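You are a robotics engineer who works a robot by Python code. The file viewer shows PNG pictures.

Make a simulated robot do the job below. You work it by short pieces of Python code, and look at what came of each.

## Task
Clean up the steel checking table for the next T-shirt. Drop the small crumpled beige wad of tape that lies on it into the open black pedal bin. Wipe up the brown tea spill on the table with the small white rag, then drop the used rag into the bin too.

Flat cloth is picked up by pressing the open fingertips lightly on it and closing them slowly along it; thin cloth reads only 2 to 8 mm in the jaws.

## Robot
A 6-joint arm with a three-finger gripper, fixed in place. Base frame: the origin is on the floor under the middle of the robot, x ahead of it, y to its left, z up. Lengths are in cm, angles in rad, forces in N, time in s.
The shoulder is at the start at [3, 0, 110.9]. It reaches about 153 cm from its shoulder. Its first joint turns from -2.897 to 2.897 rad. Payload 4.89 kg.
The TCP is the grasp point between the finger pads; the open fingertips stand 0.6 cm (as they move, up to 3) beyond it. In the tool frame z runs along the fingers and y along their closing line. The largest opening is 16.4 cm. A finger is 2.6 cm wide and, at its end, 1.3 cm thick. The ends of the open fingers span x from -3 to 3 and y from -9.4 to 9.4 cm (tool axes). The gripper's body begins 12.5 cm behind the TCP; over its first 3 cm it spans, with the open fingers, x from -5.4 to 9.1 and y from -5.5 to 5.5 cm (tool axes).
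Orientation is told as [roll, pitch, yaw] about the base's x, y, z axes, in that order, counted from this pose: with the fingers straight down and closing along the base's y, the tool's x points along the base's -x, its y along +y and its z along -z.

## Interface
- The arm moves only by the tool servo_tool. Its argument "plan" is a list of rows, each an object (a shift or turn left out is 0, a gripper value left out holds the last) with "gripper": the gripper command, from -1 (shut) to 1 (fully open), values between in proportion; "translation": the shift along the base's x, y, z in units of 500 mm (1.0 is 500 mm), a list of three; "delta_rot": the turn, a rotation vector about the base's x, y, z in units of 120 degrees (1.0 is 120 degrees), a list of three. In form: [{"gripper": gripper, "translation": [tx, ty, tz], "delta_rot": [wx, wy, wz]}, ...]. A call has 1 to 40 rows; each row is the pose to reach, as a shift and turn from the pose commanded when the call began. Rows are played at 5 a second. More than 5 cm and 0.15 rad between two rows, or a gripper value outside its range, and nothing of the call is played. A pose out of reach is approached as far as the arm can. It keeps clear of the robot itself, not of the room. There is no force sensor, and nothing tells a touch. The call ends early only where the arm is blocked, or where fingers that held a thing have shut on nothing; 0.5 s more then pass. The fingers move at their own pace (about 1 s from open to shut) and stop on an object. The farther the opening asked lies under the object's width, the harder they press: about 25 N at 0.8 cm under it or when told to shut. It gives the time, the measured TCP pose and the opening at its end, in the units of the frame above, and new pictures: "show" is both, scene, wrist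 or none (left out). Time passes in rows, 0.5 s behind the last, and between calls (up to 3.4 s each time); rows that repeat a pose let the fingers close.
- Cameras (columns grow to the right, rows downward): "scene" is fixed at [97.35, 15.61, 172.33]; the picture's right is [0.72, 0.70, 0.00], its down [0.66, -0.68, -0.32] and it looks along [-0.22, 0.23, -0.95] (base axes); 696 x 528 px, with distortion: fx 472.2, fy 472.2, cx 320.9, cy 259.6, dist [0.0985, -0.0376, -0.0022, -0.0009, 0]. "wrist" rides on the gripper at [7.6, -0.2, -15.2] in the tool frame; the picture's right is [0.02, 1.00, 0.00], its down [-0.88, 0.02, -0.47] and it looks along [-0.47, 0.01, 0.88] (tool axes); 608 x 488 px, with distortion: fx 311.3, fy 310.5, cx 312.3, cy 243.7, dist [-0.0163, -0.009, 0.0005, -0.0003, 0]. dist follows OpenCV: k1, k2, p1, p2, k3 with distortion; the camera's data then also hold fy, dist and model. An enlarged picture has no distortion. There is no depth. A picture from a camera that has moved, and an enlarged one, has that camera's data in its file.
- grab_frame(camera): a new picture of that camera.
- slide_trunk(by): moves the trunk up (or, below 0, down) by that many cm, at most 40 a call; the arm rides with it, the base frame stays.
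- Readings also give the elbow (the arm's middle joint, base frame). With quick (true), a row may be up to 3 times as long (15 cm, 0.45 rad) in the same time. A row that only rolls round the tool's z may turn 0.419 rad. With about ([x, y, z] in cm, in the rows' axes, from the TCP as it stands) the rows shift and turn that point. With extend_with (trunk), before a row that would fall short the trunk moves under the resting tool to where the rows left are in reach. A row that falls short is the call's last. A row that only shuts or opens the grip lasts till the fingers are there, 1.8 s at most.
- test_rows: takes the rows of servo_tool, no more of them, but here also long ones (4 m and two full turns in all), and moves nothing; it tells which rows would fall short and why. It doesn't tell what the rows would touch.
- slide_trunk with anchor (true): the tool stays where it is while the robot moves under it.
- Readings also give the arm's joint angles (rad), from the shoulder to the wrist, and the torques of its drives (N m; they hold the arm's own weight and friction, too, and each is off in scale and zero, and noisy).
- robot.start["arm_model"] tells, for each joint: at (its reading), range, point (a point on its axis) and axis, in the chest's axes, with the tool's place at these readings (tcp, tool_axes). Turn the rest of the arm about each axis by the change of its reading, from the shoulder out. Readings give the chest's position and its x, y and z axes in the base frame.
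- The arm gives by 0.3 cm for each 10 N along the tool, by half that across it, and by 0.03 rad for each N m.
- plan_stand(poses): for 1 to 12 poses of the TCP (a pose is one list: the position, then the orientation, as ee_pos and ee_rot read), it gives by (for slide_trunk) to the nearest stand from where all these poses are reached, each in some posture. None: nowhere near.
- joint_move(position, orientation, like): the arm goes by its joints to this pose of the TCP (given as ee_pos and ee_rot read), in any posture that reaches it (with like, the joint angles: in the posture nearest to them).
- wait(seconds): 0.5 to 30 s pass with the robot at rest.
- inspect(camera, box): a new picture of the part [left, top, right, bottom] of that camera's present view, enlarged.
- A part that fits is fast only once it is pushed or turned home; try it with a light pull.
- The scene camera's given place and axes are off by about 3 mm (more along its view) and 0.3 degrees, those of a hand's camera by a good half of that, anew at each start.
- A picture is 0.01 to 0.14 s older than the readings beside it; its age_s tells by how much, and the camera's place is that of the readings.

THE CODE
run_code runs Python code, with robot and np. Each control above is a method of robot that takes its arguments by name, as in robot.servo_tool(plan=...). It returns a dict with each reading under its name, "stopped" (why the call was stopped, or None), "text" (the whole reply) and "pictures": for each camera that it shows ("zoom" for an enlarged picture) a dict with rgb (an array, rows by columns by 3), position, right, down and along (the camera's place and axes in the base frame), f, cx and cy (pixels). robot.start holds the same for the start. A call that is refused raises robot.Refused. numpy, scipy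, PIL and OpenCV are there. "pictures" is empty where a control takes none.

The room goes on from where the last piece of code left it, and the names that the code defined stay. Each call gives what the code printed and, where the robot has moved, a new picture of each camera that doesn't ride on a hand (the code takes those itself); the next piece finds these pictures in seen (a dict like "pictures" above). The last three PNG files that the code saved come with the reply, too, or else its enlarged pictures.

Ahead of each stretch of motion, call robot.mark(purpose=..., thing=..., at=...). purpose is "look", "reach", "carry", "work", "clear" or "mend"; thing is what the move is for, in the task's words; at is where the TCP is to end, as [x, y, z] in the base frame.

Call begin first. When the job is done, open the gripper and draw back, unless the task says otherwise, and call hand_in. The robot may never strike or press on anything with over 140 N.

Request:
begin()

```text
The code runs in /workdir/runs/start0.
time: 0.0
ee_pos: [64.29, -3.11, 103.39]
ee_rot: [0.0, -0.001, 0.0]
finger_gap: 16.39
joint angles: [0.051, 0.176, 0.0, 2.293, 0.0, 1.571, -0.049]
joint torques: [-0.09, -30.52, 0.16, -22.08, 0.14, 0.07, 0.08]
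elbow: [13.49, -0.62, 169.11]
trunk travel left (down, up): [-15.6, 23.4]
chest position: [0.05, -0.11, 111.05]
chest axes: [[1.0, -0.0004, 0.0], [0.0004, 1.0, 0.0], [0.0, 0.0, 1.0]]
at 0 s; pictures: scene
```

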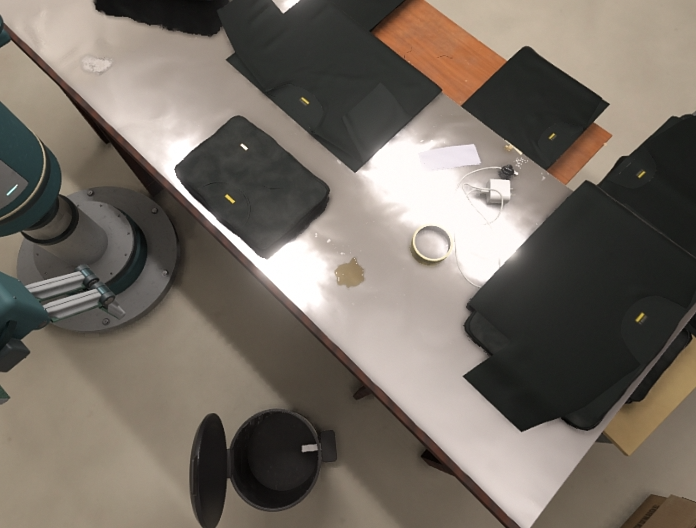

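```python
import json
print({k:(v if k not in('pictures',) else None) for k,v in robot.start.items()})
p=robot.start['pictures']
for k in p: print(k,{a:b for a,b in p[k].items() if a!='rgb'})
from PIL import Image
Image.fromarray(p['scene']['rgb']).resize((1392,1056),Image.LANCZOS).save('s.png')
r=robot.grab_frame(camera='wrist')
Image.fromarray(r['pictures']['wrist']['rgb']).save('w.png')
print({a:b for a,b in r['pictures']['wrist'].items() if a!='rgb'})
```

```text
{'stopped': None, 'text': 'time: 0.0\nee_pos: [64.29, -3.11, 103.39]\nee_rot: [0.0, -0.001, 0.0]\nfinger_gap: 16.39\njoint angles: [0.051, 0.176, 0.0, 2.293, 0.0, 1.571, -0.049]\njoint torques: [-0.09, -30.52, 0.16, -22.08, 0.14, 0.07, 0.08]\nelbow: [13.49, -0.62, 169.11]\ntrunk travel left (down, up): [-15.6, 23.4]\nchest position: [0.05, -0.11, 111.05]\nchest axes: [[1.0, -0.0004, 0.0], [0.0004, 1.0, 0.0], [0.0, 0.0, 1.0]]', 'time': 0.0, 'ee_pos': [64.29, -3.11, 103.39], 'ee_rot': [0.0, -0.001, 0.0], 'finger_gap': 16.39, 'joint angles': [0.051, 0.176, 0.0, 2.293, 0.0, 1.571, -0.049], 'joint torques': [-0.09, -30.52, 0.16, -22.08, 0.14, 0.07, 0.08], 'elbow': [13.49, -0.62, 169.11], 'trunk travel left (down, up)': [-15.6, 23.4], 'chest position': [0.05, -0.11, 111.05], 'chest axes': [[1.0, -0.0004, 0.0], [0.0004, 1.0, 0.0], [0.0, 0.0, 1.0]], 'pictures': None, 'arm_model': {'at': [0.05009, 0.17558, 0.0, 2.29319, 0.0, 1.5708, -0.04974], 'range': [[-2.86234, 2.86234], [-0.90757, 1.46608], [0.0, 0.0], [0.48869, 2.9147], [-2.86234, 2.86234], [-2.00713, 2.00713], [-3.00197, 3.00197]], 'point': [[3.0, 0.0, -17.8], [3.0, 0.0, 0.0], [6.1, -0.16, 17.51], [13.34, -0.52, 58.37], [54.34, -2.57, 22.19], [64.33, -3.07, 22.19], [64.33, -3.08, 15.69]], 'axis': [[0.0, 0.0, -1.0], [0.0, 0.0, 0.0], [0.0, 0.0, 0.0], [0.0, 0.0,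 0.0], [0.9988, -0.0501, 0.0], [0.0501, 0.9987, 0.0], [0.0, 0.0, -1.0]], 'slides': [False, False, False, False, False, False, False], 'tcp': [64.33, -3.08, -7.51], 'tool_axes': [[-1.0, 0.0004, 0.0], [0.0004, 1.0, 0.0], [0.0, 0.0, -1.0]]}}
scene {'position': array([ 97.35,  15.61, 172.33]), 'right': array([0.716 , 0.6981, 0.    ]), 'down': array([ 0.6622, -0.6792, -0.3165]), 'along': array([-0.2209,  0.2266, -0.9486]), 'f': 472.2, 'cx': 320.9, 'cy': 259.6, 'fy': 472.2, 'dist': array([ 0.0985, -0.0376, -0.0022, -0.0009,  0.    ]), 'model': 'radial', 'age_s': 0.039}
wrist {'position': array([ 56.7 ,  -3.32, 118.66]), 'right': array([-2.070e-02,  9.998e-01,  3.000e-04]), 'down': array([0.8807, 0.018 , 0.4732]), 'along': array([ 0.4731,  0.01  , -0.8809]), 'f': 311.3, 'cx': 312.3, 'cy': 243.7, 'fy': 310.5, 'dist': array([-0.0163, -0.009 ,  0.0005, -0.0003,  0.    ]), 'model': 'radial', 'age_s': 0.014}
{'position': array([ 56.7 ,  -3.32, 118.66]), 'right': array([-2.070e-02,  9.998e-01,  3.000e-04]), 'down': array([0.8807, 0.018 , 0.4732]), 'along': array([ 0.4731,  0.01  , -0.8809]), 'f': 311.3, 'cx': 312.3, 'cy': 243.7, 'fy': 310.5, 'dist': array([-0.0163, -0.009 ,  0.0005, -0.0003,  0.    ]), 'model': 'radial', 'age_s': 0.014}
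at 0 s; pictures: s.png, w.png
```

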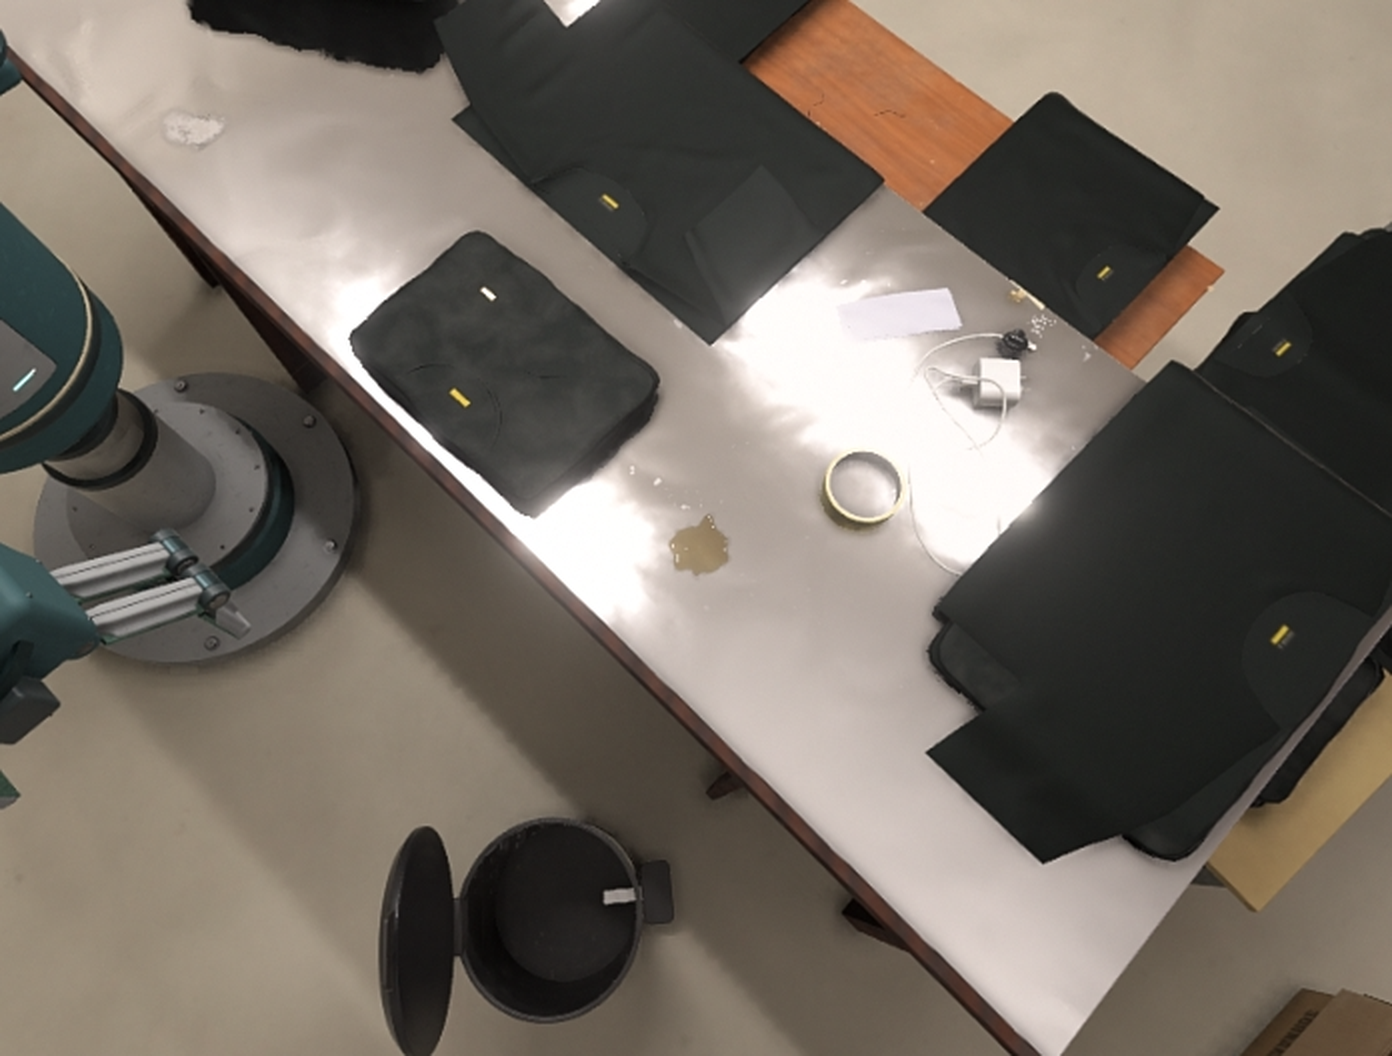

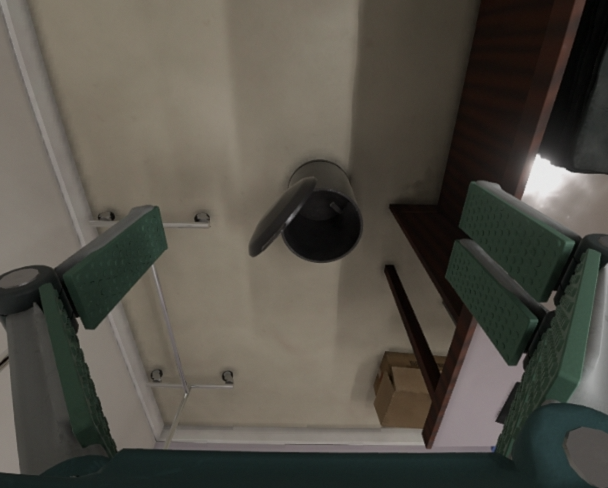

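```python
def insp(cam,box,name):
    r=robot.inspect(camera=cam,box=box)
    z=r['pictures']['zoom']
    Image.fromarray(z['rgb']).save(name)
    return z
z1=insp('scene',[56,34,136,94],'z1.png')
z2=insp('scene',[400,120,560,240],'z2.png')
z3=insp('scene',[290,215,410,305],'z3.png')
print(z1['rgb'].shape,{a:b for a,b in z1.items() if a!='rgb'})
```

```text
(524, 696, 3) {'position': array([ 97.35,  15.61, 172.33]), 'right': array([0.716 , 0.6981, 0.    ]), 'down': array([ 0.6622, -0.6792, -0.3165]), 'along': array([-0.2209,  0.2266, -0.9486]), 'f': 4215.7, 'cx': 2286.7, 'cy': 1946.5, 'age_s': 0.039}
at 0 s; pictures: z1.png, z2.png, z3.png
```

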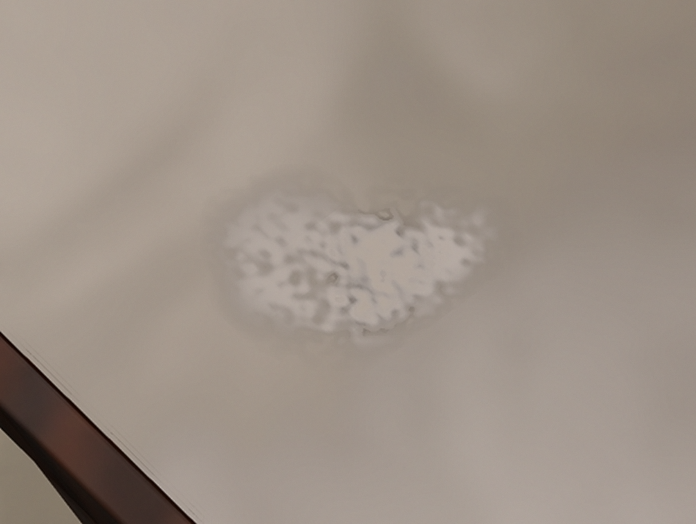

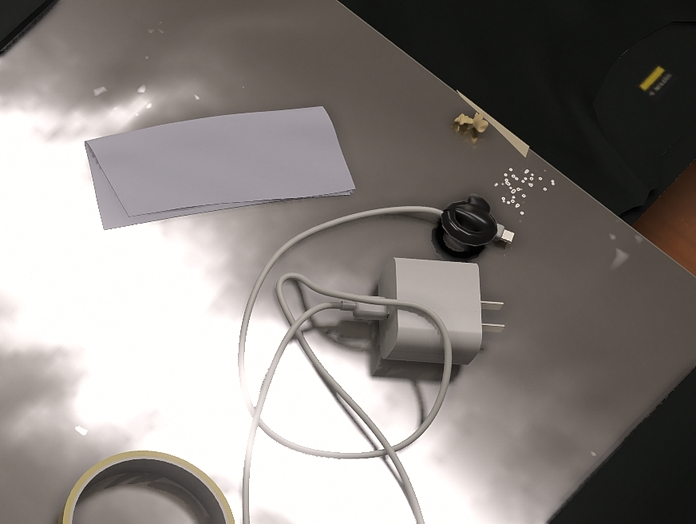

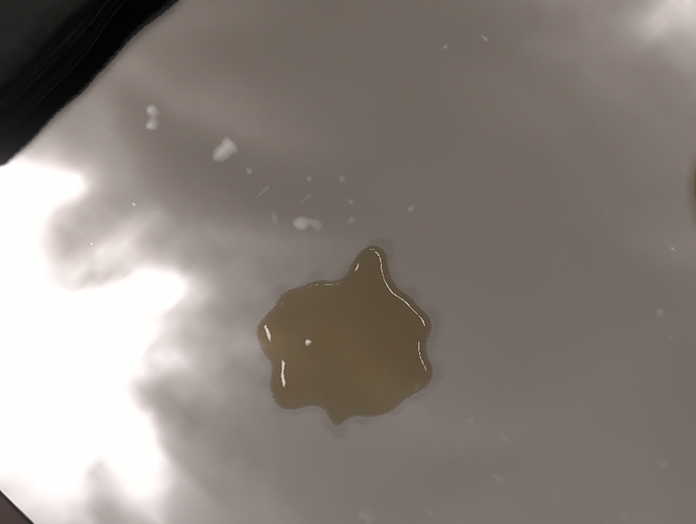

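```python
z4=insp('scene',[490,130,540,180],'z1.png')
z5=insp('scene',[410,127,490,187],'z2.png')
z6=insp('scene',[180,395,350,528],'z3.png')
```

```text
at 0 s; pictures: z1.png, z2.png, z3.png
```

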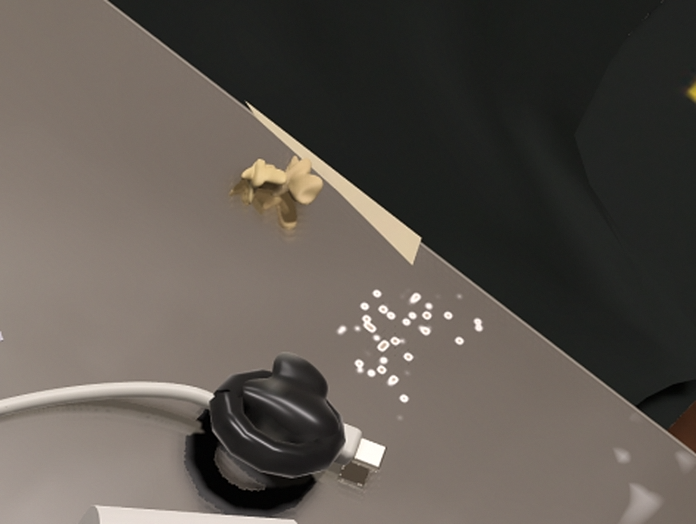

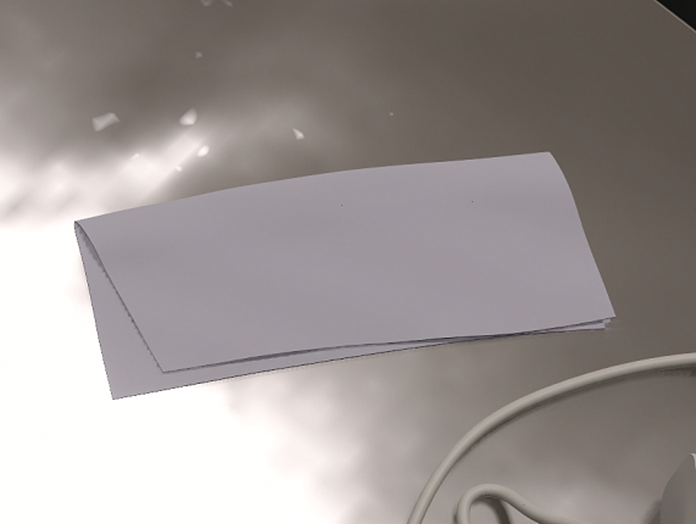

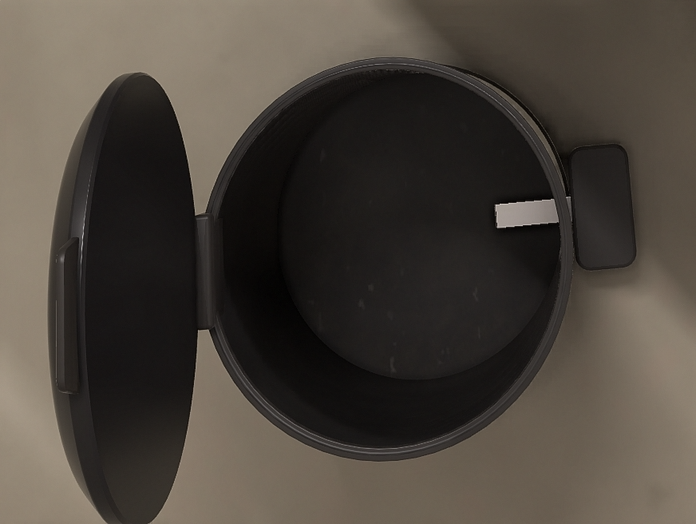

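```python
import cv2
def ray(c,u,v):
    fx=c['f'];fy=c.get('fy',fx)
    if 'dist' in c and c['dist'] is not None:
        K=np.array([[fx,0,c['cx']],[0,fy,c['cy']],[0,0,1.]])
        x,y=cv2.undistortPointsIter(np.array([[[u,v]]],float),K,np.array(c['dist'],float),None,None,(3,50,1e-9))[0,0]
    else: x,y=(u-c['cx'])/fx,(v-c['cy'])/fy
    d=x*np.array(c['right'])+y*np.array(c['down'])+np.array(c['along'])
    return np.array(c['position'],float),d/np.linalg.norm(d)
def onz(c,u,v,z):
    o,d=ray(c,u,v); return o+d*(z-o[2])/d[2]
def proj(c,P):
    P=np.atleast_2d(np.array(P,float))-np.array(c['position'])
    Q=np.stack([P@np.array(c['right']),P@np.array(c['down']),P@np.array(c['along'])],1)
    fx=c['f'];fy=c.get('fy',fx)
    K=np.array([[fx,0,c['cx']],[0,fy,c['cy']],[0,0,1.]])
    D=np.array(c['dist'],float) if c.get('dist') is not None else np.zeros(5)
    return cv2.projectPoints(Q,np.zeros(3),np.zeros(3),K,D)[0][:,0]
def tri(*rays):
    A=np.zeros((3,3));b=np.zeros(3)
    for o,d in rays:
        M=np.eye(3)-np.outer(d,d);A+=M;b+=M@o
    P=np.linalg.solve(A,b)
    return P,[float(np.linalg.norm(np.cross(P-o,d))) for o,d in rays]
S0=p['scene'];W0=r['pictures']['wrist']
w1=insp('wrist',[235,145,385,275],'z1.png')
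w2=insp('wrist',[478,100,608,240],'z2.png')
s1=insp('scene',[160,100,350,280],'z3.png')
```

```text
at 0 s; pictures: z1.png, z2.png, z3.png
```

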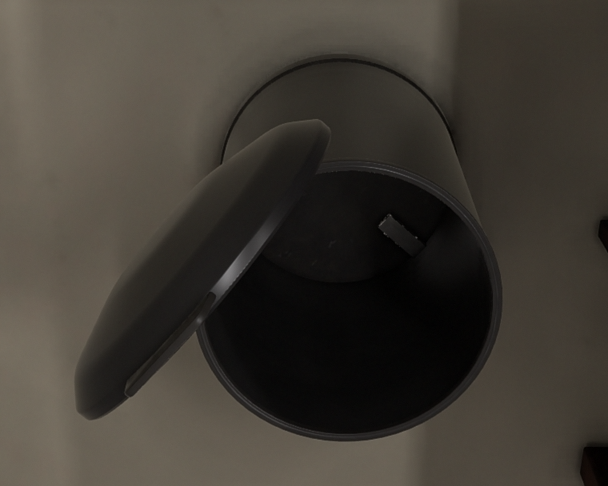

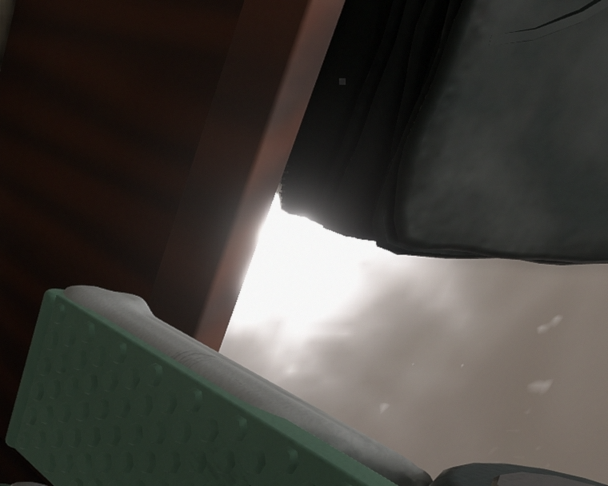

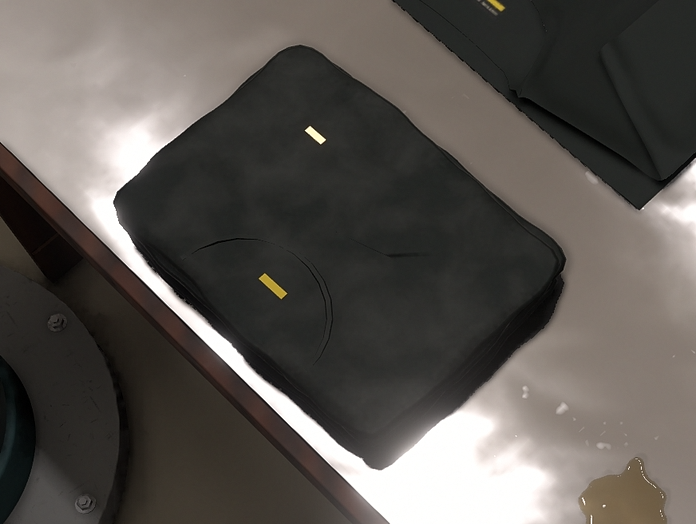

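```python
print(tri(ray(z3,152,117),ray(w2,549,324)))
print(tri(ray(z3,225,150),ray(w2,540,387)))
print('metal',tri(ray(z6,496,205),ray(w1,388,214)),tri(ray(z6,497,229),ray(w1,378,228)))
from scipy.optimize import least_squares
ptsS=[(390,58),(573,250),(390,461),(240,150),(250,390),(530,390),(500,100)]
ptsW=[(350,160),(502,300),(350,441),(197,335),(440,195),(460,395),(250,408)]
def res(x):
    o=[]
    for c,pp in((z6,ptsS),(w1,ptsW)):
        for u,v in pp:
            P=onz(c,u,v,x[2]);o.append(np.hypot(*(P[:2]-x[:2]))-x[3])
    return o
s=least_squares(res,[110,0,30,12]);print(s.x,s.fun)
print('lid', tri(ray(z6,78,238),ray(w1,212,293)),tri(ray(z6,78,392),ray(w1,130,397)))
```

```text
(array([70.26779918, 41.9505698 , 75.45894194]), [0.21456216007960094, 0.21456216007961224])
(array([73.16627451, 42.91284277, 75.51301462]), [0.19577776460420182, 0.19577776460418805])
metal (array([98.78369701,  5.40369035,  6.18480754]), [0.06624522870465323, 0.06624522870466734]) (array([100.07135793,   4.31800653,   6.948988  ]), [0.01786597777345848, 0.01786597777345958])
[95.70946261  0.27635126 36.04543476 12.07519813] [ 0.28397366 -0.07802091  0.06708529  0.04075183 -0.16235158  0.1587829
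 -0.0977041   0.16421124  0.0488007   0.02881947  0.091851   -0.38149721
 -0.00625345 -0.15844883]
lid (array([83.30294103, -8.23989574, 60.39559764]), [0.057685415649977125, 0.057685415649980025]) (array([ 89.12486467, -12.84294985,  61.91556782]), [0.07080065752227807, 0.07080065752228336])
at 0 s; pictures: none, as the robot has not moved
```

```python
ZT=75.4
f=lambda c,u,v,z=ZT: np.round(onz(c,u,v,z),1)
print('wad',f(z4,243,177,76),f(z4,322,187,76),f(z4,283,180,76),f(z4,300,157,76),f(z4,303,203,76))
print('tape strip',f(z4,246,101),f(z4,421,238),f(z4,413,264))
print('far edge',f(z4,105,0),f(z4,696,455))
print('black thing',f(z4,278,420,77),f(z4,295,355,77),'usb',f(z4,370,455))
print('rag',f(z5,75,221),f(z5,551,152),f(z5,615,318),f(z5,605,329),f(z5,113,399),f(z5,163,372))
print('spill',[f(z3,*q) for q in[(345,345),(372,246),(430,325),(432,375),(337,423),(277,403),(258,335),(285,292)]])
print('roll',f(S0,431,243,79),f(S0,411,243,79),f(S0,431,265))
print('charger',f(S0,500,188,79))
print('cable',[f(z2,*q) for q in[(400,208),(320,225),(270,260),(242,340)]])
print('stack',f(s1,382,469),f(s1,563,300),f(s1,566,255,82))
print('near edge',f(S0,300,305),f(S0,450,456),f(S0,100,112))
print('shirts',f(S0,463,376),f(S0,464,327),f(S0,468,303),f(S0,356,172),f(S0,442,91),f(S0,587,181))
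```

```text
wad [86.1 87.4 76. ] [87.5 88.5 76. ] [86.8 88.  76. ] [86.7 88.7 76. ] [87.5 87.8 76. ]
tape strip [84.9 89.5 75.4] [89.8 89.4 75.4] [90.1 88.7 75.4]
far edge [81.1 89.4 75.4] [97.3 89.2 75.4]
black thing [90.4 82.5 77. ] [89.7 84.  77. ] usb [92.2 84.3 75.4]
rag [72.7 73.2 75.4] [80.5 83.7 75.4] [84.8 80.9 75.4] [84.8 80.5 75.4] [76.9 69.9 75.4] [77.3 71.4 75.4]
spill [array([81.5, 40.6, 75.4]), array([79.6, 44.2, 75.4]), array([83.2, 43.4, 75.4]), array([84.5, 42. , 75.4]), array([83.3, 38.3, 75.4]), array([81.2, 37.3, 75.4]), array([78.9, 38.7, 75.4]), array([78.5, 40.6, 75.4])]
roll [89.6 56.6 79. ] [86.6 53.7 79. ] [92.6 54.4 75.4]
charger [92.  76.6 79. ]
cable [array([87.2, 81.7, 75.4]), array([84.8, 78. , 75.4]), array([84.2, 74.5, 75.4]), array([86.1, 70. , 75.4])]
stack [66.8 30.4 75.4] [66.9 49.5 75.4] [66.6 49.9 82. ]
near edge [78.6 28.5 75.4] [119.1  27.9  75.4] [12.4 28.7 75.4]
shirts [111.9  41.   75.4] [105.9  48.8  75.4] [103.4  53.3  75.4] [65.8 59.6 75.4] [65.8 89.7 75.4] [104.4  93.3  75.4]
at 0 s; pictures: none, as the robot has not moved
```

```python
from scipy.spatial.transform import Rotation as Rot, Slerp
R0=np.diag([-1.,1,-1])
def E(rpy): return Rot.from_euler('xyz',rpy)
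def ori(yaw,lean=0,az=None):
    # yaw deg; lean deg: fingers point outwards along azimuth az
    az=np.radians(yaw if az is None else az)
    ax=np.array([np.sin(az),-np.cos(az),0])
    return Rot.from_rotvec(ax*np.radians(lean))*Rot.from_euler('z',np.radians(yaw))
print((ori(40,10).as_matrix()@R0)[:,2])
cmd={'p':np.array(robot.start['ee_pos'],float),'R':E(robot.start['ee_rot']),'g':1.0}
def row(p,R,g=None):
    d={'translation':list(map(float,(np.array(p)-cmd['p'])/50)),'delta_rot':list(map(float,(R*cmd['R'].inv()).as_rotvec()/np.radians(120)))}
    if g is not None:d['gripper']=float(np.clip(g,-1,1))
    return d
for lean in(0,5,10):
    t=robot.test_rows(plan=[row([80,70,98],ori(38,lean)),row([86.8,88,88],ori(38,lean)),row([86.8,88,78],ori(38,lean))])
    print(lean,t['text'])
    print(robot.plan_stand(poses=[[86.8,88,78]+list(ori(38,lean).as_euler('xyz')),[86.8,88,88]+list(ori(38,lean).as_euler('xyz'))])['text'])
for z in(70,60,50,45):
    print(z,robot.test_rows(plan=[row([96,1,95],ori(0)),row([96,1,z],ori(0))])['text'])
g0=insp('scene',[0,240,150,400],'z1.png')
```

```text
[ 0.13302222  0.1116189  -0.98480775]
0 every row is in reach
by: None
5 every row is in reach
by: None
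10 every row is in reach
by: 0.0
70 every row is in reach
60 every row is in reach
50 every row is in reach
45 every row is in reach
at 0 s; pictures: scene, z1.png
```

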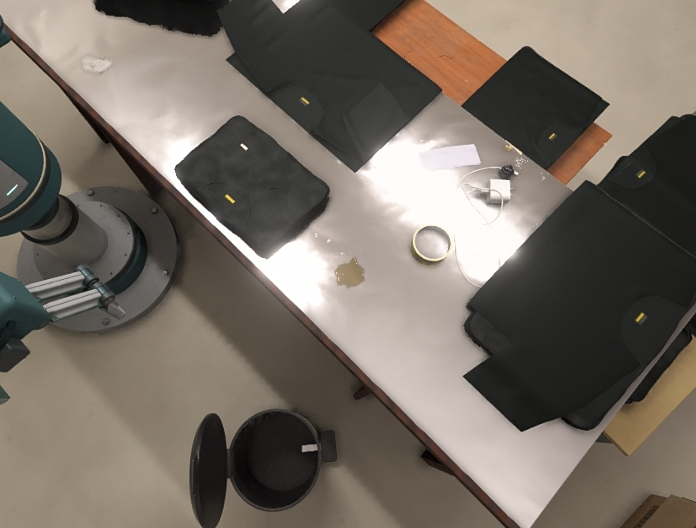

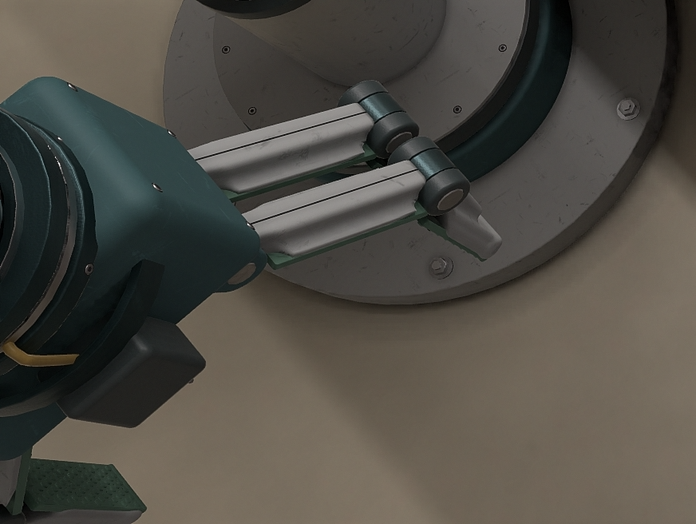

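```python
def totool(P,pos,rot): return np.round((E(rot).as_matrix()@R0).T@(np.array(P)-np.array(pos)),2)
st=robot.start
for a,b in(((115,464),(159,207)),((146,511),(167,248)),((481,261),(446,277))):
    P,e=tri(ray(g0,*a),ray(W0,*b));print(totool(P,st['ee_pos'],st['ee_rot']),e)
for lean in(0,3):
  for d in(0,1,2,3):
    t=robot.test_rows(plan=[row([80,70,98],ori(38,lean)),row([86.8+.7*d,88+.7*d,90],ori(38,lean)),row([86.8+.7*d,88+.7*d,78],ori(38,lean))])
    print(lean,d,t['text'])
```

```text
[ 1.57 -8.02 -0.37] [0.06593499338735995, 0.06593499338736553]
[-0.94 -8.21 -0.23] [0.11229116828635113, 0.11229116828634197]
[-2.57  8.01 -0.09] [0.1348357153215562, 0.1348357153215588]
0 0 every row is in reach
0 1 every row is in reach
0 2 would fall short: row 3 (row 3: joint 2 at its end (1 is at the shoulder); short by 2.0 cm and 0.0 rad; the last pose is in reach with the trunk moved by -5.0 cm; with extend_with the robot looks for a place from which the rows are in reach)
0 3 would fall short: row 2, 3 (row 2: joint 2 at its end (1 is at the shoulder); short by 1.0 cm and 0.0 rad; no clear posture reaches the last pose from here; it does with the tool turned by [0.524, -0.07, 0.0] rad about the base axes; with extend_with the robot looks for a place from which the rows are in reach)
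3 0 every row is in reach
3 1 every row is in reach
3 2 every row is in reach
3 3 every row is in reach
at 0 s; pictures: scene
```

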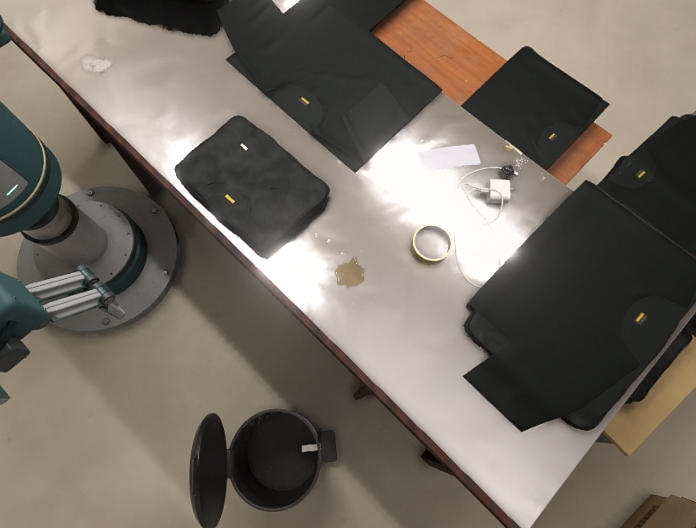

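```python
from scipy.interpolate import CubicSpline, PchipInterpolator
def G(gap): return gap/16.4*2-1
def play(poses,show='wrist',**kw):
    plan=[row(*q) for q in poses]
    r=robot.servo_tool(plan=plan,show=show,**kw)
    cmd['p']=np.array(poses[-1][0],float);cmd['R']=poses[-1][1]
    if poses[-1][2] is not None: cmd['g']=poses[-1][2]
    print(r['text']);print('cmd',np.round(cmd['p'],2),np.round(cmd['R'].as_euler('xyz'),3),'stopped',r['stopped'])
    return r
def path(wps,R=None,g=None,step=4.5,gspan=(0,1),rspan=(0,1),blend=6,nmin=3,ramp=3):
    P=[cmd['p'].copy()]+[np.array(w,float) for w in wps]
    pts=[P[0]]
    for i in range(1,len(P)-1):
        a,b,c=P[i-1],P[i],P[i+1]
        la,lc=np.linalg.norm(b-a),np.linalg.norm(c-b)
        A=b+(a-b)/la*min(blend,la*.5);C=b+(c-b)/lc*min(blend,lc*.5)
        for t in np.linspace(0,1,15): pts.append((1-t)**2*A+2*t*(1-t)*b+t*t*C)
    pts.append(P[-1]);pts=np.array(pts)
    s=np.r_[0,np.cumsum(np.linalg.norm(np.diff(pts,axis=0),axis=1)+1e-9)];L=s[-1]
    R=cmd['R'] if R is None else R; g0_=cmd['g']; g=g0_ if g is None else g
    sl=Slerp([0,1],Rot.concatenate([cmd['R'],R]));ang=(R*cmd['R'].inv()).magnitude()
    n=nmin
    while True:
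        k=np.arange(n);v=np.minimum(1,np.minimum((k+1)/(ramp+1),(n-k)/(ramp+1)));u=np.cumsum(v)/v.sum()
        ur=np.clip((u-rspan[0])/(rspan[1]-rspan[0]),0,1)
        if np.max(np.diff(np.r_[0,u]))*L<=step and np.max(np.diff(np.r_[0,ur]))*ang<=0.14:break
        n+=1
    ug=np.clip((u-gspan[0])/(gspan[1]-gspan[0]),0,1)
    return [(np.array([np.interp(a*L,s,pts[:,j]) for j in range(3)]),sl(min(1,b)),g0_+(g-g0_)*c) for a,b,c in zip(u,ur,ug)]
def savew(r,name='w.png',k=2):
    c=r['pictures']['wrist'];im=Image.fromarray(c['rgb']);im.resize((im.width*k,im.height*k),Image.LANCZOS).save(name);return c
robot.mark(purpose='reach',thing='crumpled beige wad of tape',at=[86.8,88,78.6])
q=path([[83.5,84.5,89]],ori(38,1.5),G(4.5));print(len(q))
r1=play(q);W1=savew(r1)
```

```text
24
time: 5.3
ee_pos: [83.4, 84.61, 89.09]
ee_rot: [-0.006, -0.024, 0.658]
finger_gap: 4.61
joint angles: [-0.813, 1.143, 0.0, 1.883, -0.009, 1.546, 0.155]
joint torques: [0.43, -72.68, 0.47, -27.89, 0.16, 0.04, 0.09]
elbow: [39.82, 39.22, 135.52]
joints allow a turn about the tool's z of: [2.793, -3.142]
trunk travel left (down, up): [-15.6, 23.4]
chest position: [0.05, -0.11, 111.05]
chest axes: [[1.0, 0.0001, 0.0], [-0.0001, 1.0, 0.0], [0.0, 0.0, 1.0]]
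cmd [83.5 84.5 89. ] [ 0.    -0.026  0.663] stopped None
at 5 s; pictures: scene, w.png
```

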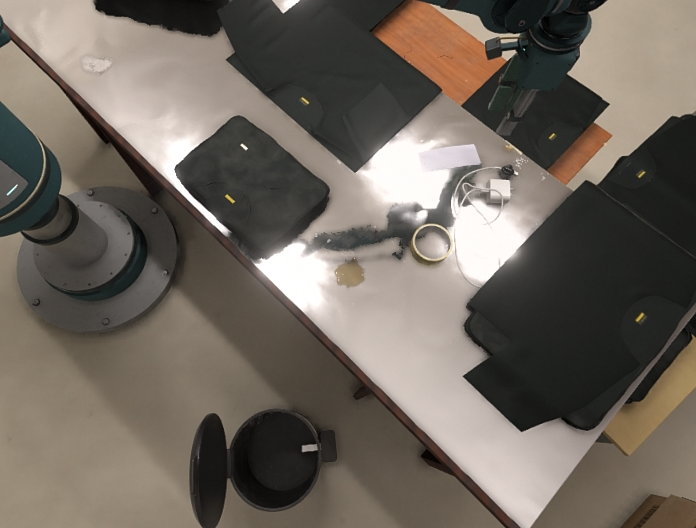

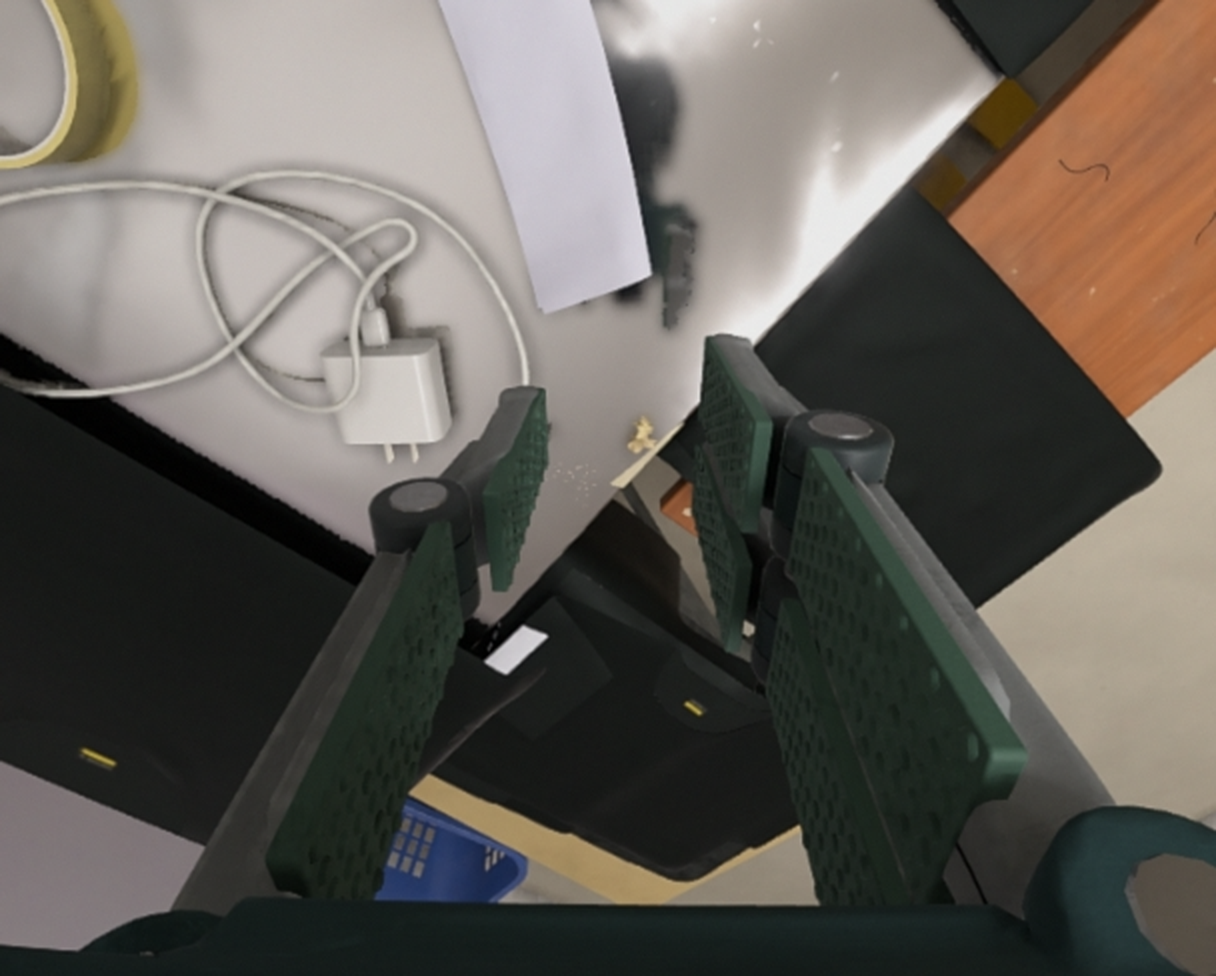

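```python
w3=insp('wrist',[250,155,380,260],'z1.png')
s3=insp('scene',[470,100,550,165],'z2.png')
w4=insp('wrist',[296,198,346,248],'z3.png')
```

```text
at 5 s; pictures: z1.png, z2.png, z3.png
```

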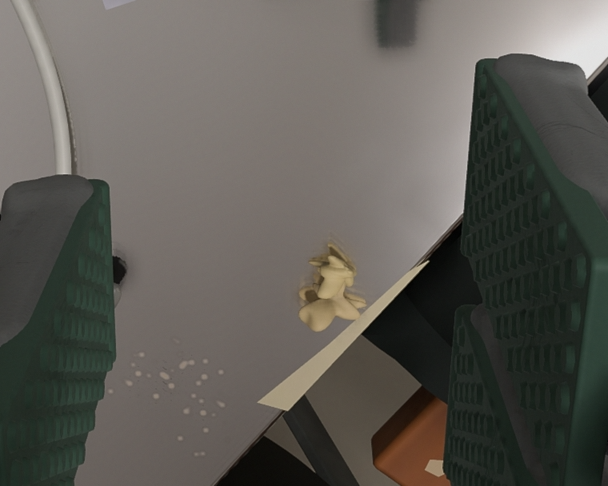

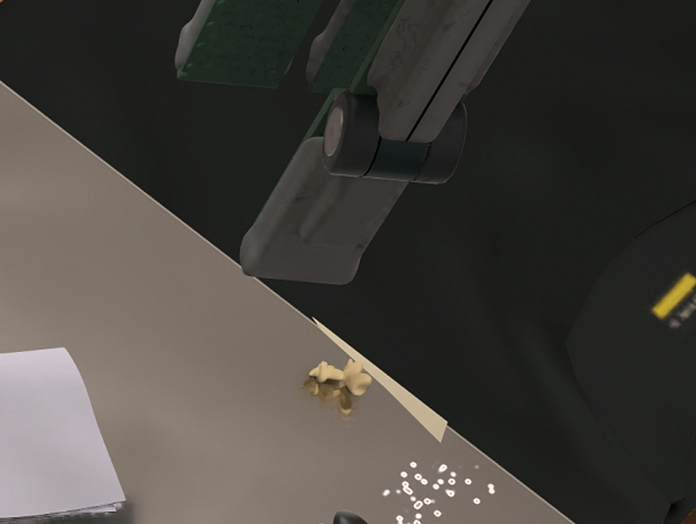

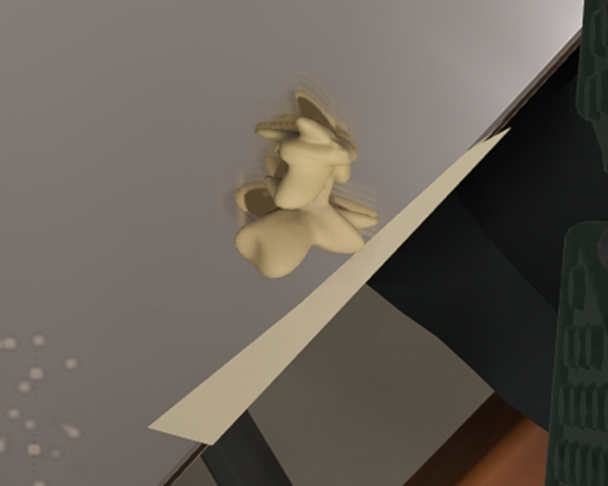

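```python
def T(*a):
    P,e=tri(*[ray(c,u,v) for c,u,v in a]);return np.round(P,2),np.round(e,2)
print('strip',T((z4,246,101),(w4,510,128)),T((z4,421,238),(w4,212,445)),T((z4,413,264),(w4,148,428)))
print('dot',T((z4,404,398),(w3,107,393)),T((z4,377,294),(w3,176,340)),T((z4,459,341),(w3,181,438)))
print('rag',T((z5,551,152),(W1,651/2,273/2)),T((z5,615,318),(W1,544/2,313/2)))
print('wad',T((z4,243,177),(w4,299,121)),T((z4,322,185),(w4,277,275)),T((z4,303,160),(w4,358,245)),T((z4,303,202),(w4,238,238)),T((z4,283,178),(w4,300,205)))
for a,b in(((178,78),(478,62)),((310,91),(456,308)),((243,255),(60,178)),((250,275),(8,190))):
    P,e=tri(ray(s3,*a),ray(w3,*b));print(np.round(P,2),totool(P,r1['ee_pos'],r1['ee_rot']),e)
print([f(w4,u,v,76.2) for u,v in[(299,121),(277,275),(362,245),(235,238),(300,200)]])
print('bench',T((S0,612,136),(w3,372,445)))
```

```text
strip (array([85.03, 89.49, 75.57]), array([0.14, 0.14])) (array([89.89, 89.46, 75.53]), array([0.15, 0.15])) (array([90.15, 88.79, 75.55]), array([0.15, 0.15]))
dot (array([92.04, 85.93, 75.64]), array([0.17, 0.17])) (array([89.89, 86.45, 76.59]), array([0.27, 0.27])) (array([92.03, 88.  , 75.49]), array([0.15, 0.15]))
rag (array([80.58, 83.61, 75.61]), array([0.1, 0.1])) (array([84.95, 80.92, 75.58]), array([0.16, 0.16]))
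wad (array([86.21, 87.65, 75.91]), array([0.15, 0.15])) (array([87.59, 88.49, 76.2 ]), array([0.15, 0.15])) (array([86.9 , 89.  , 75.85]), array([0.19, 0.19])) (array([87.55, 87.94, 76.1 ]), array([0.15, 0.15])) (array([86.88, 88.21, 76.01]), array([0.18, 0.18]))
[79.56 84.3  86.65] [3.29 2.11 2.35] [0.13490882781477065, 0.13490882781475924]
[82.24 86.31 86.74] [-0.07  2.07  2.34] [0.09343788729577866, 0.09343788729579068]
[84.05 81.15 86.72] [ 1.65 -3.12  2.35] [0.1022185850471984, 0.10221858504720834]
[84.56 80.72 86.83] [ 1.52 -3.77  2.24] [0.0997878868649387, 0.09978788686495989]
[array([86.2, 87.7, 76.2]), array([87.7, 88.6, 76.2]), array([86.9, 89.1, 76.2]), array([87.7, 88. , 76.2]), array([86.9, 88.2, 76.2])]
bench (array([96.  , 96.87, 77.11]), array([7.96, 7.96]))
at 5 s; pictures: none, as the robot has not moved
```

```python
robot.mark(purpose='reach',thing='crumpled beige wad of tape',at=[86.85,88.15,78.15])
q=path([[86.85,88.15,83.5],[86.85,88.15,78.15]],ori(38,1.0),G(3.8),step=2.5,gspan=(0,.5),blend=3);print(len(q))
r2=play(q);W2=savew(r2)
w5=insp('wrist',[250,155,380,260],'z1.png')
s5=insp('scene',[475,115,545,180],'z2.png')
```

```text
9
time: 7.5
ee_pos: [86.83, 88.15, 78.23]
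ee_rot: [-0.002, -0.019, 0.658]
finger_gap: 3.75
joint angles: [-0.812, 1.388, 0.0, 1.829, -0.007, 1.553, 0.154]
joint torques: [0.01, -77.36, 0.57, -27.81, 0.16, -0.14, 0.07]
elbow: [43.39, 42.59, 121.69]
joints allow a turn about the tool's z of: [2.793, -3.142]
trunk travel left (down, up): [-15.6, 23.4]
chest position: [0.04, -0.12, 111.05]
chest axes: [[1.0, 0.0, 0.0], [0.0, 1.0, 0.0001], [0.0, -0.0001, 1.0]]
cmd [86.85 88.15 78.15] [ 0.    -0.017  0.663] stopped None
at 8 s; pictures: scene, w.png, z1.png, z2.png
```

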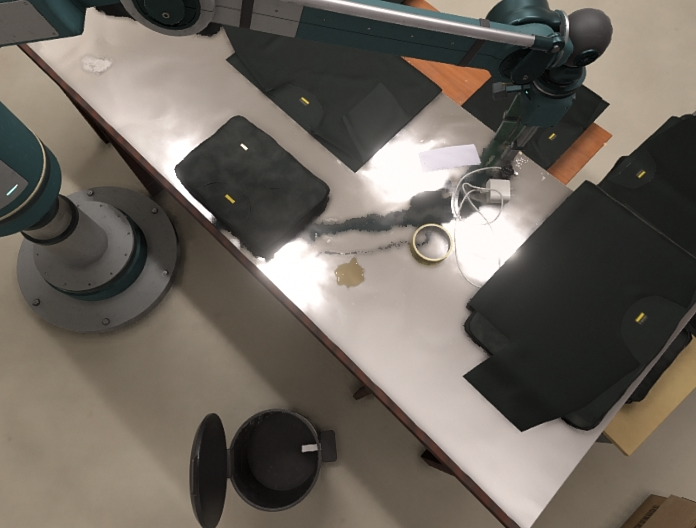

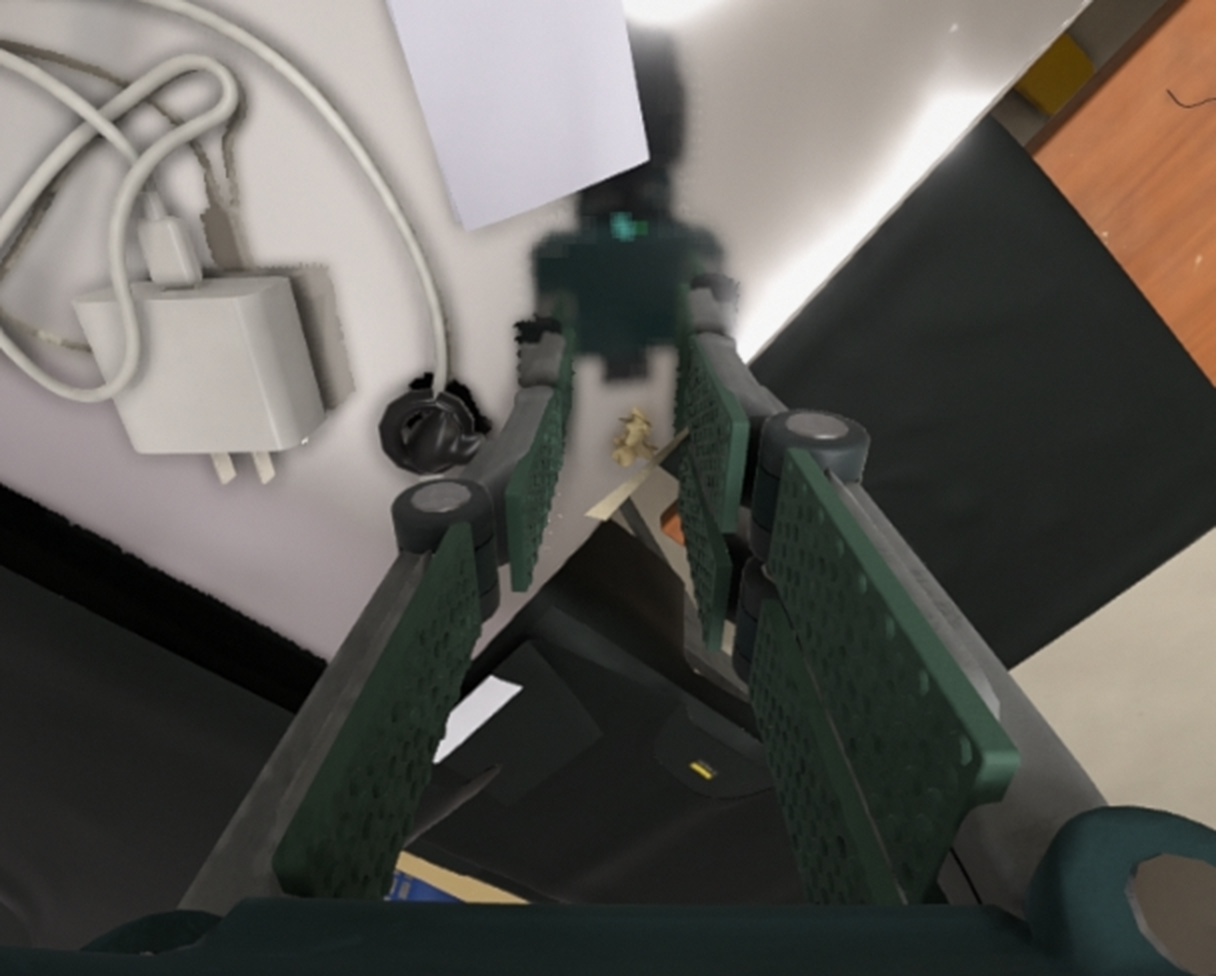

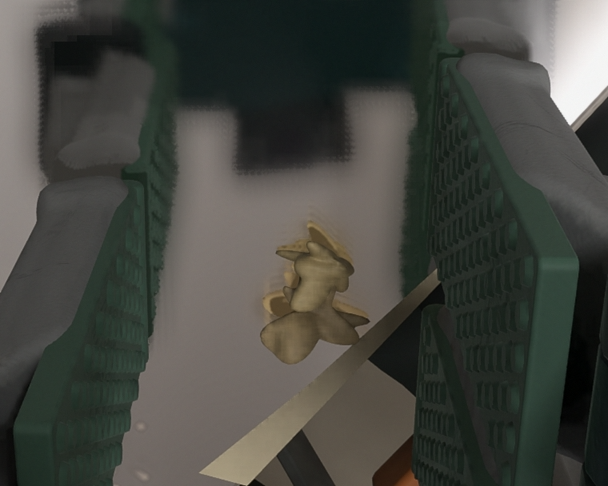

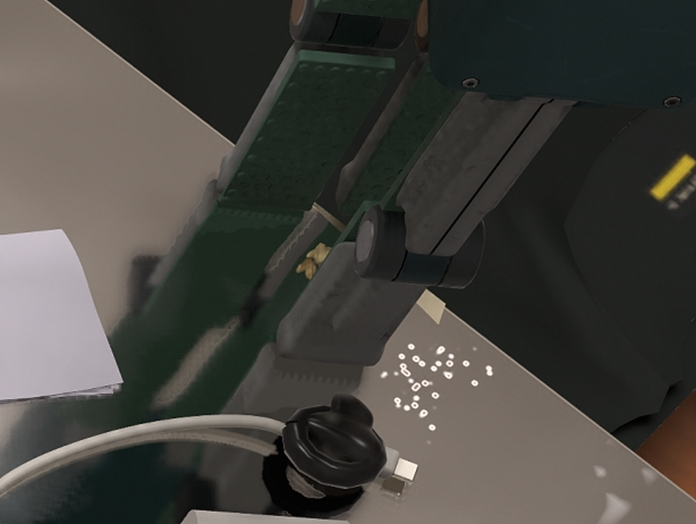

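```python
P,Rr=cmd['p'].copy(),cmd['R']
r3=play([(P,Rr,G(2.6)),(P,Rr,G(1.6)),(P,Rr,-1)])
w6=insp('wrist',[250,155,380,260],'z1.png')
```

```text
time: 9.1
ee_pos: [86.92, 88.28, 78.47]
ee_rot: [0.0, -0.021, 0.658]
finger_gap: 0.74
joint angles: [-0.812, 1.382, 0.0, 1.829, -0.005, 1.552, 0.152]
joint torques: [0.76, -73.58, 0.2, -23.52, 0.08, 0.03, 0.09]
elbow: [43.01, 42.23, 122.21]
joints allow a turn about the tool's z of: [2.793, -3.142]
trunk travel left (down, up): [-15.6, 23.4]
chest position: [0.02, -0.14, 111.06]
chest axes: [[1.0, 0.0, 0.0003], [0.0, 1.0, 0.0003], [-0.0003, -0.0003, 1.0]]
cmd [86.85 88.15 78.15] [ 0.    -0.017  0.663] stopped None
at 9 s; pictures: scene, z1.png
```

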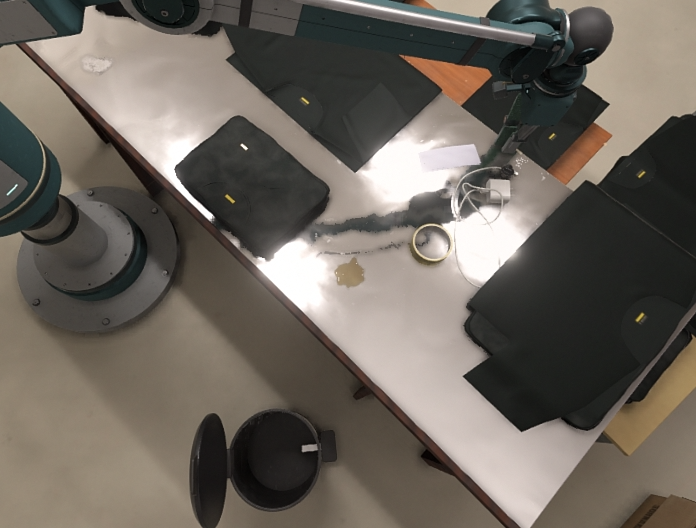

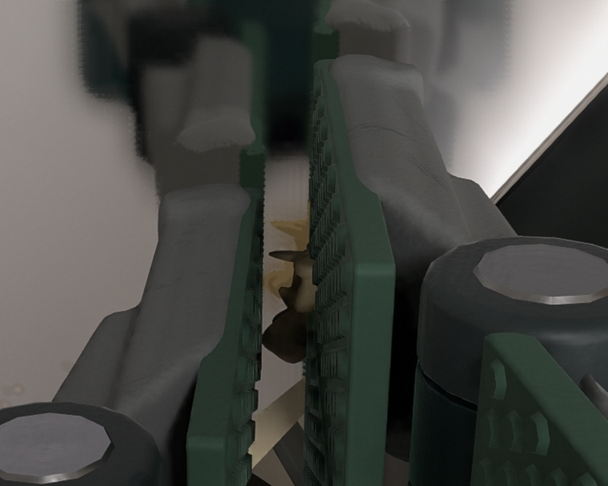

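```python
robot.mark(purpose='carry',thing='crumpled beige wad of tape',at=[96.5,1.5,46])
q=path([[86.85,88.15,83],[86,83,88]],ori(36,0),step=2.5,blend=3,rspan=(.3,1));print(len(q))
r4=play(q);W4=savew(r4)
w7=insp('wrist',[250,155,380,260],'z1.png')
s7=insp('scene',[470,105,550,175],'z2.png')
```

```text
8
time: 9.9
ee_pos: [86.95, 88.17, 80.87]
ee_rot: [-0.002, -0.019, 0.658]
finger_gap: 0.01
joint angles: [-0.812, 1.363, 0.0, 1.805, -0.007, 1.553, 0.152]
joint torques: [-0.37, -76.45, 0.06, -27.12, 0.04, -0.1, 0.2]
elbow: [42.96, 42.2, 122.84]
joints allow a turn about the tool's z of: [2.793, -3.142]
trunk travel left (down, up): [-15.6, 23.4]
chest position: [0.03, -0.13, 111.05]
chest axes: [[1.0, 0.0, 0.0002], [0.0, 1.0, 0.0002], [-0.0002, -0.0002, 1.0]]
stopped in row 3: the held thing left the tool; the commanded pose is now the measured one
cmd [86. 83. 88.] [0.    0.    0.628] stopped stopped in row 3: the held thing left the tool; the commanded pose is now the measured one
at 10 s; pictures: scene, w.png, z1.png, z2.png
```

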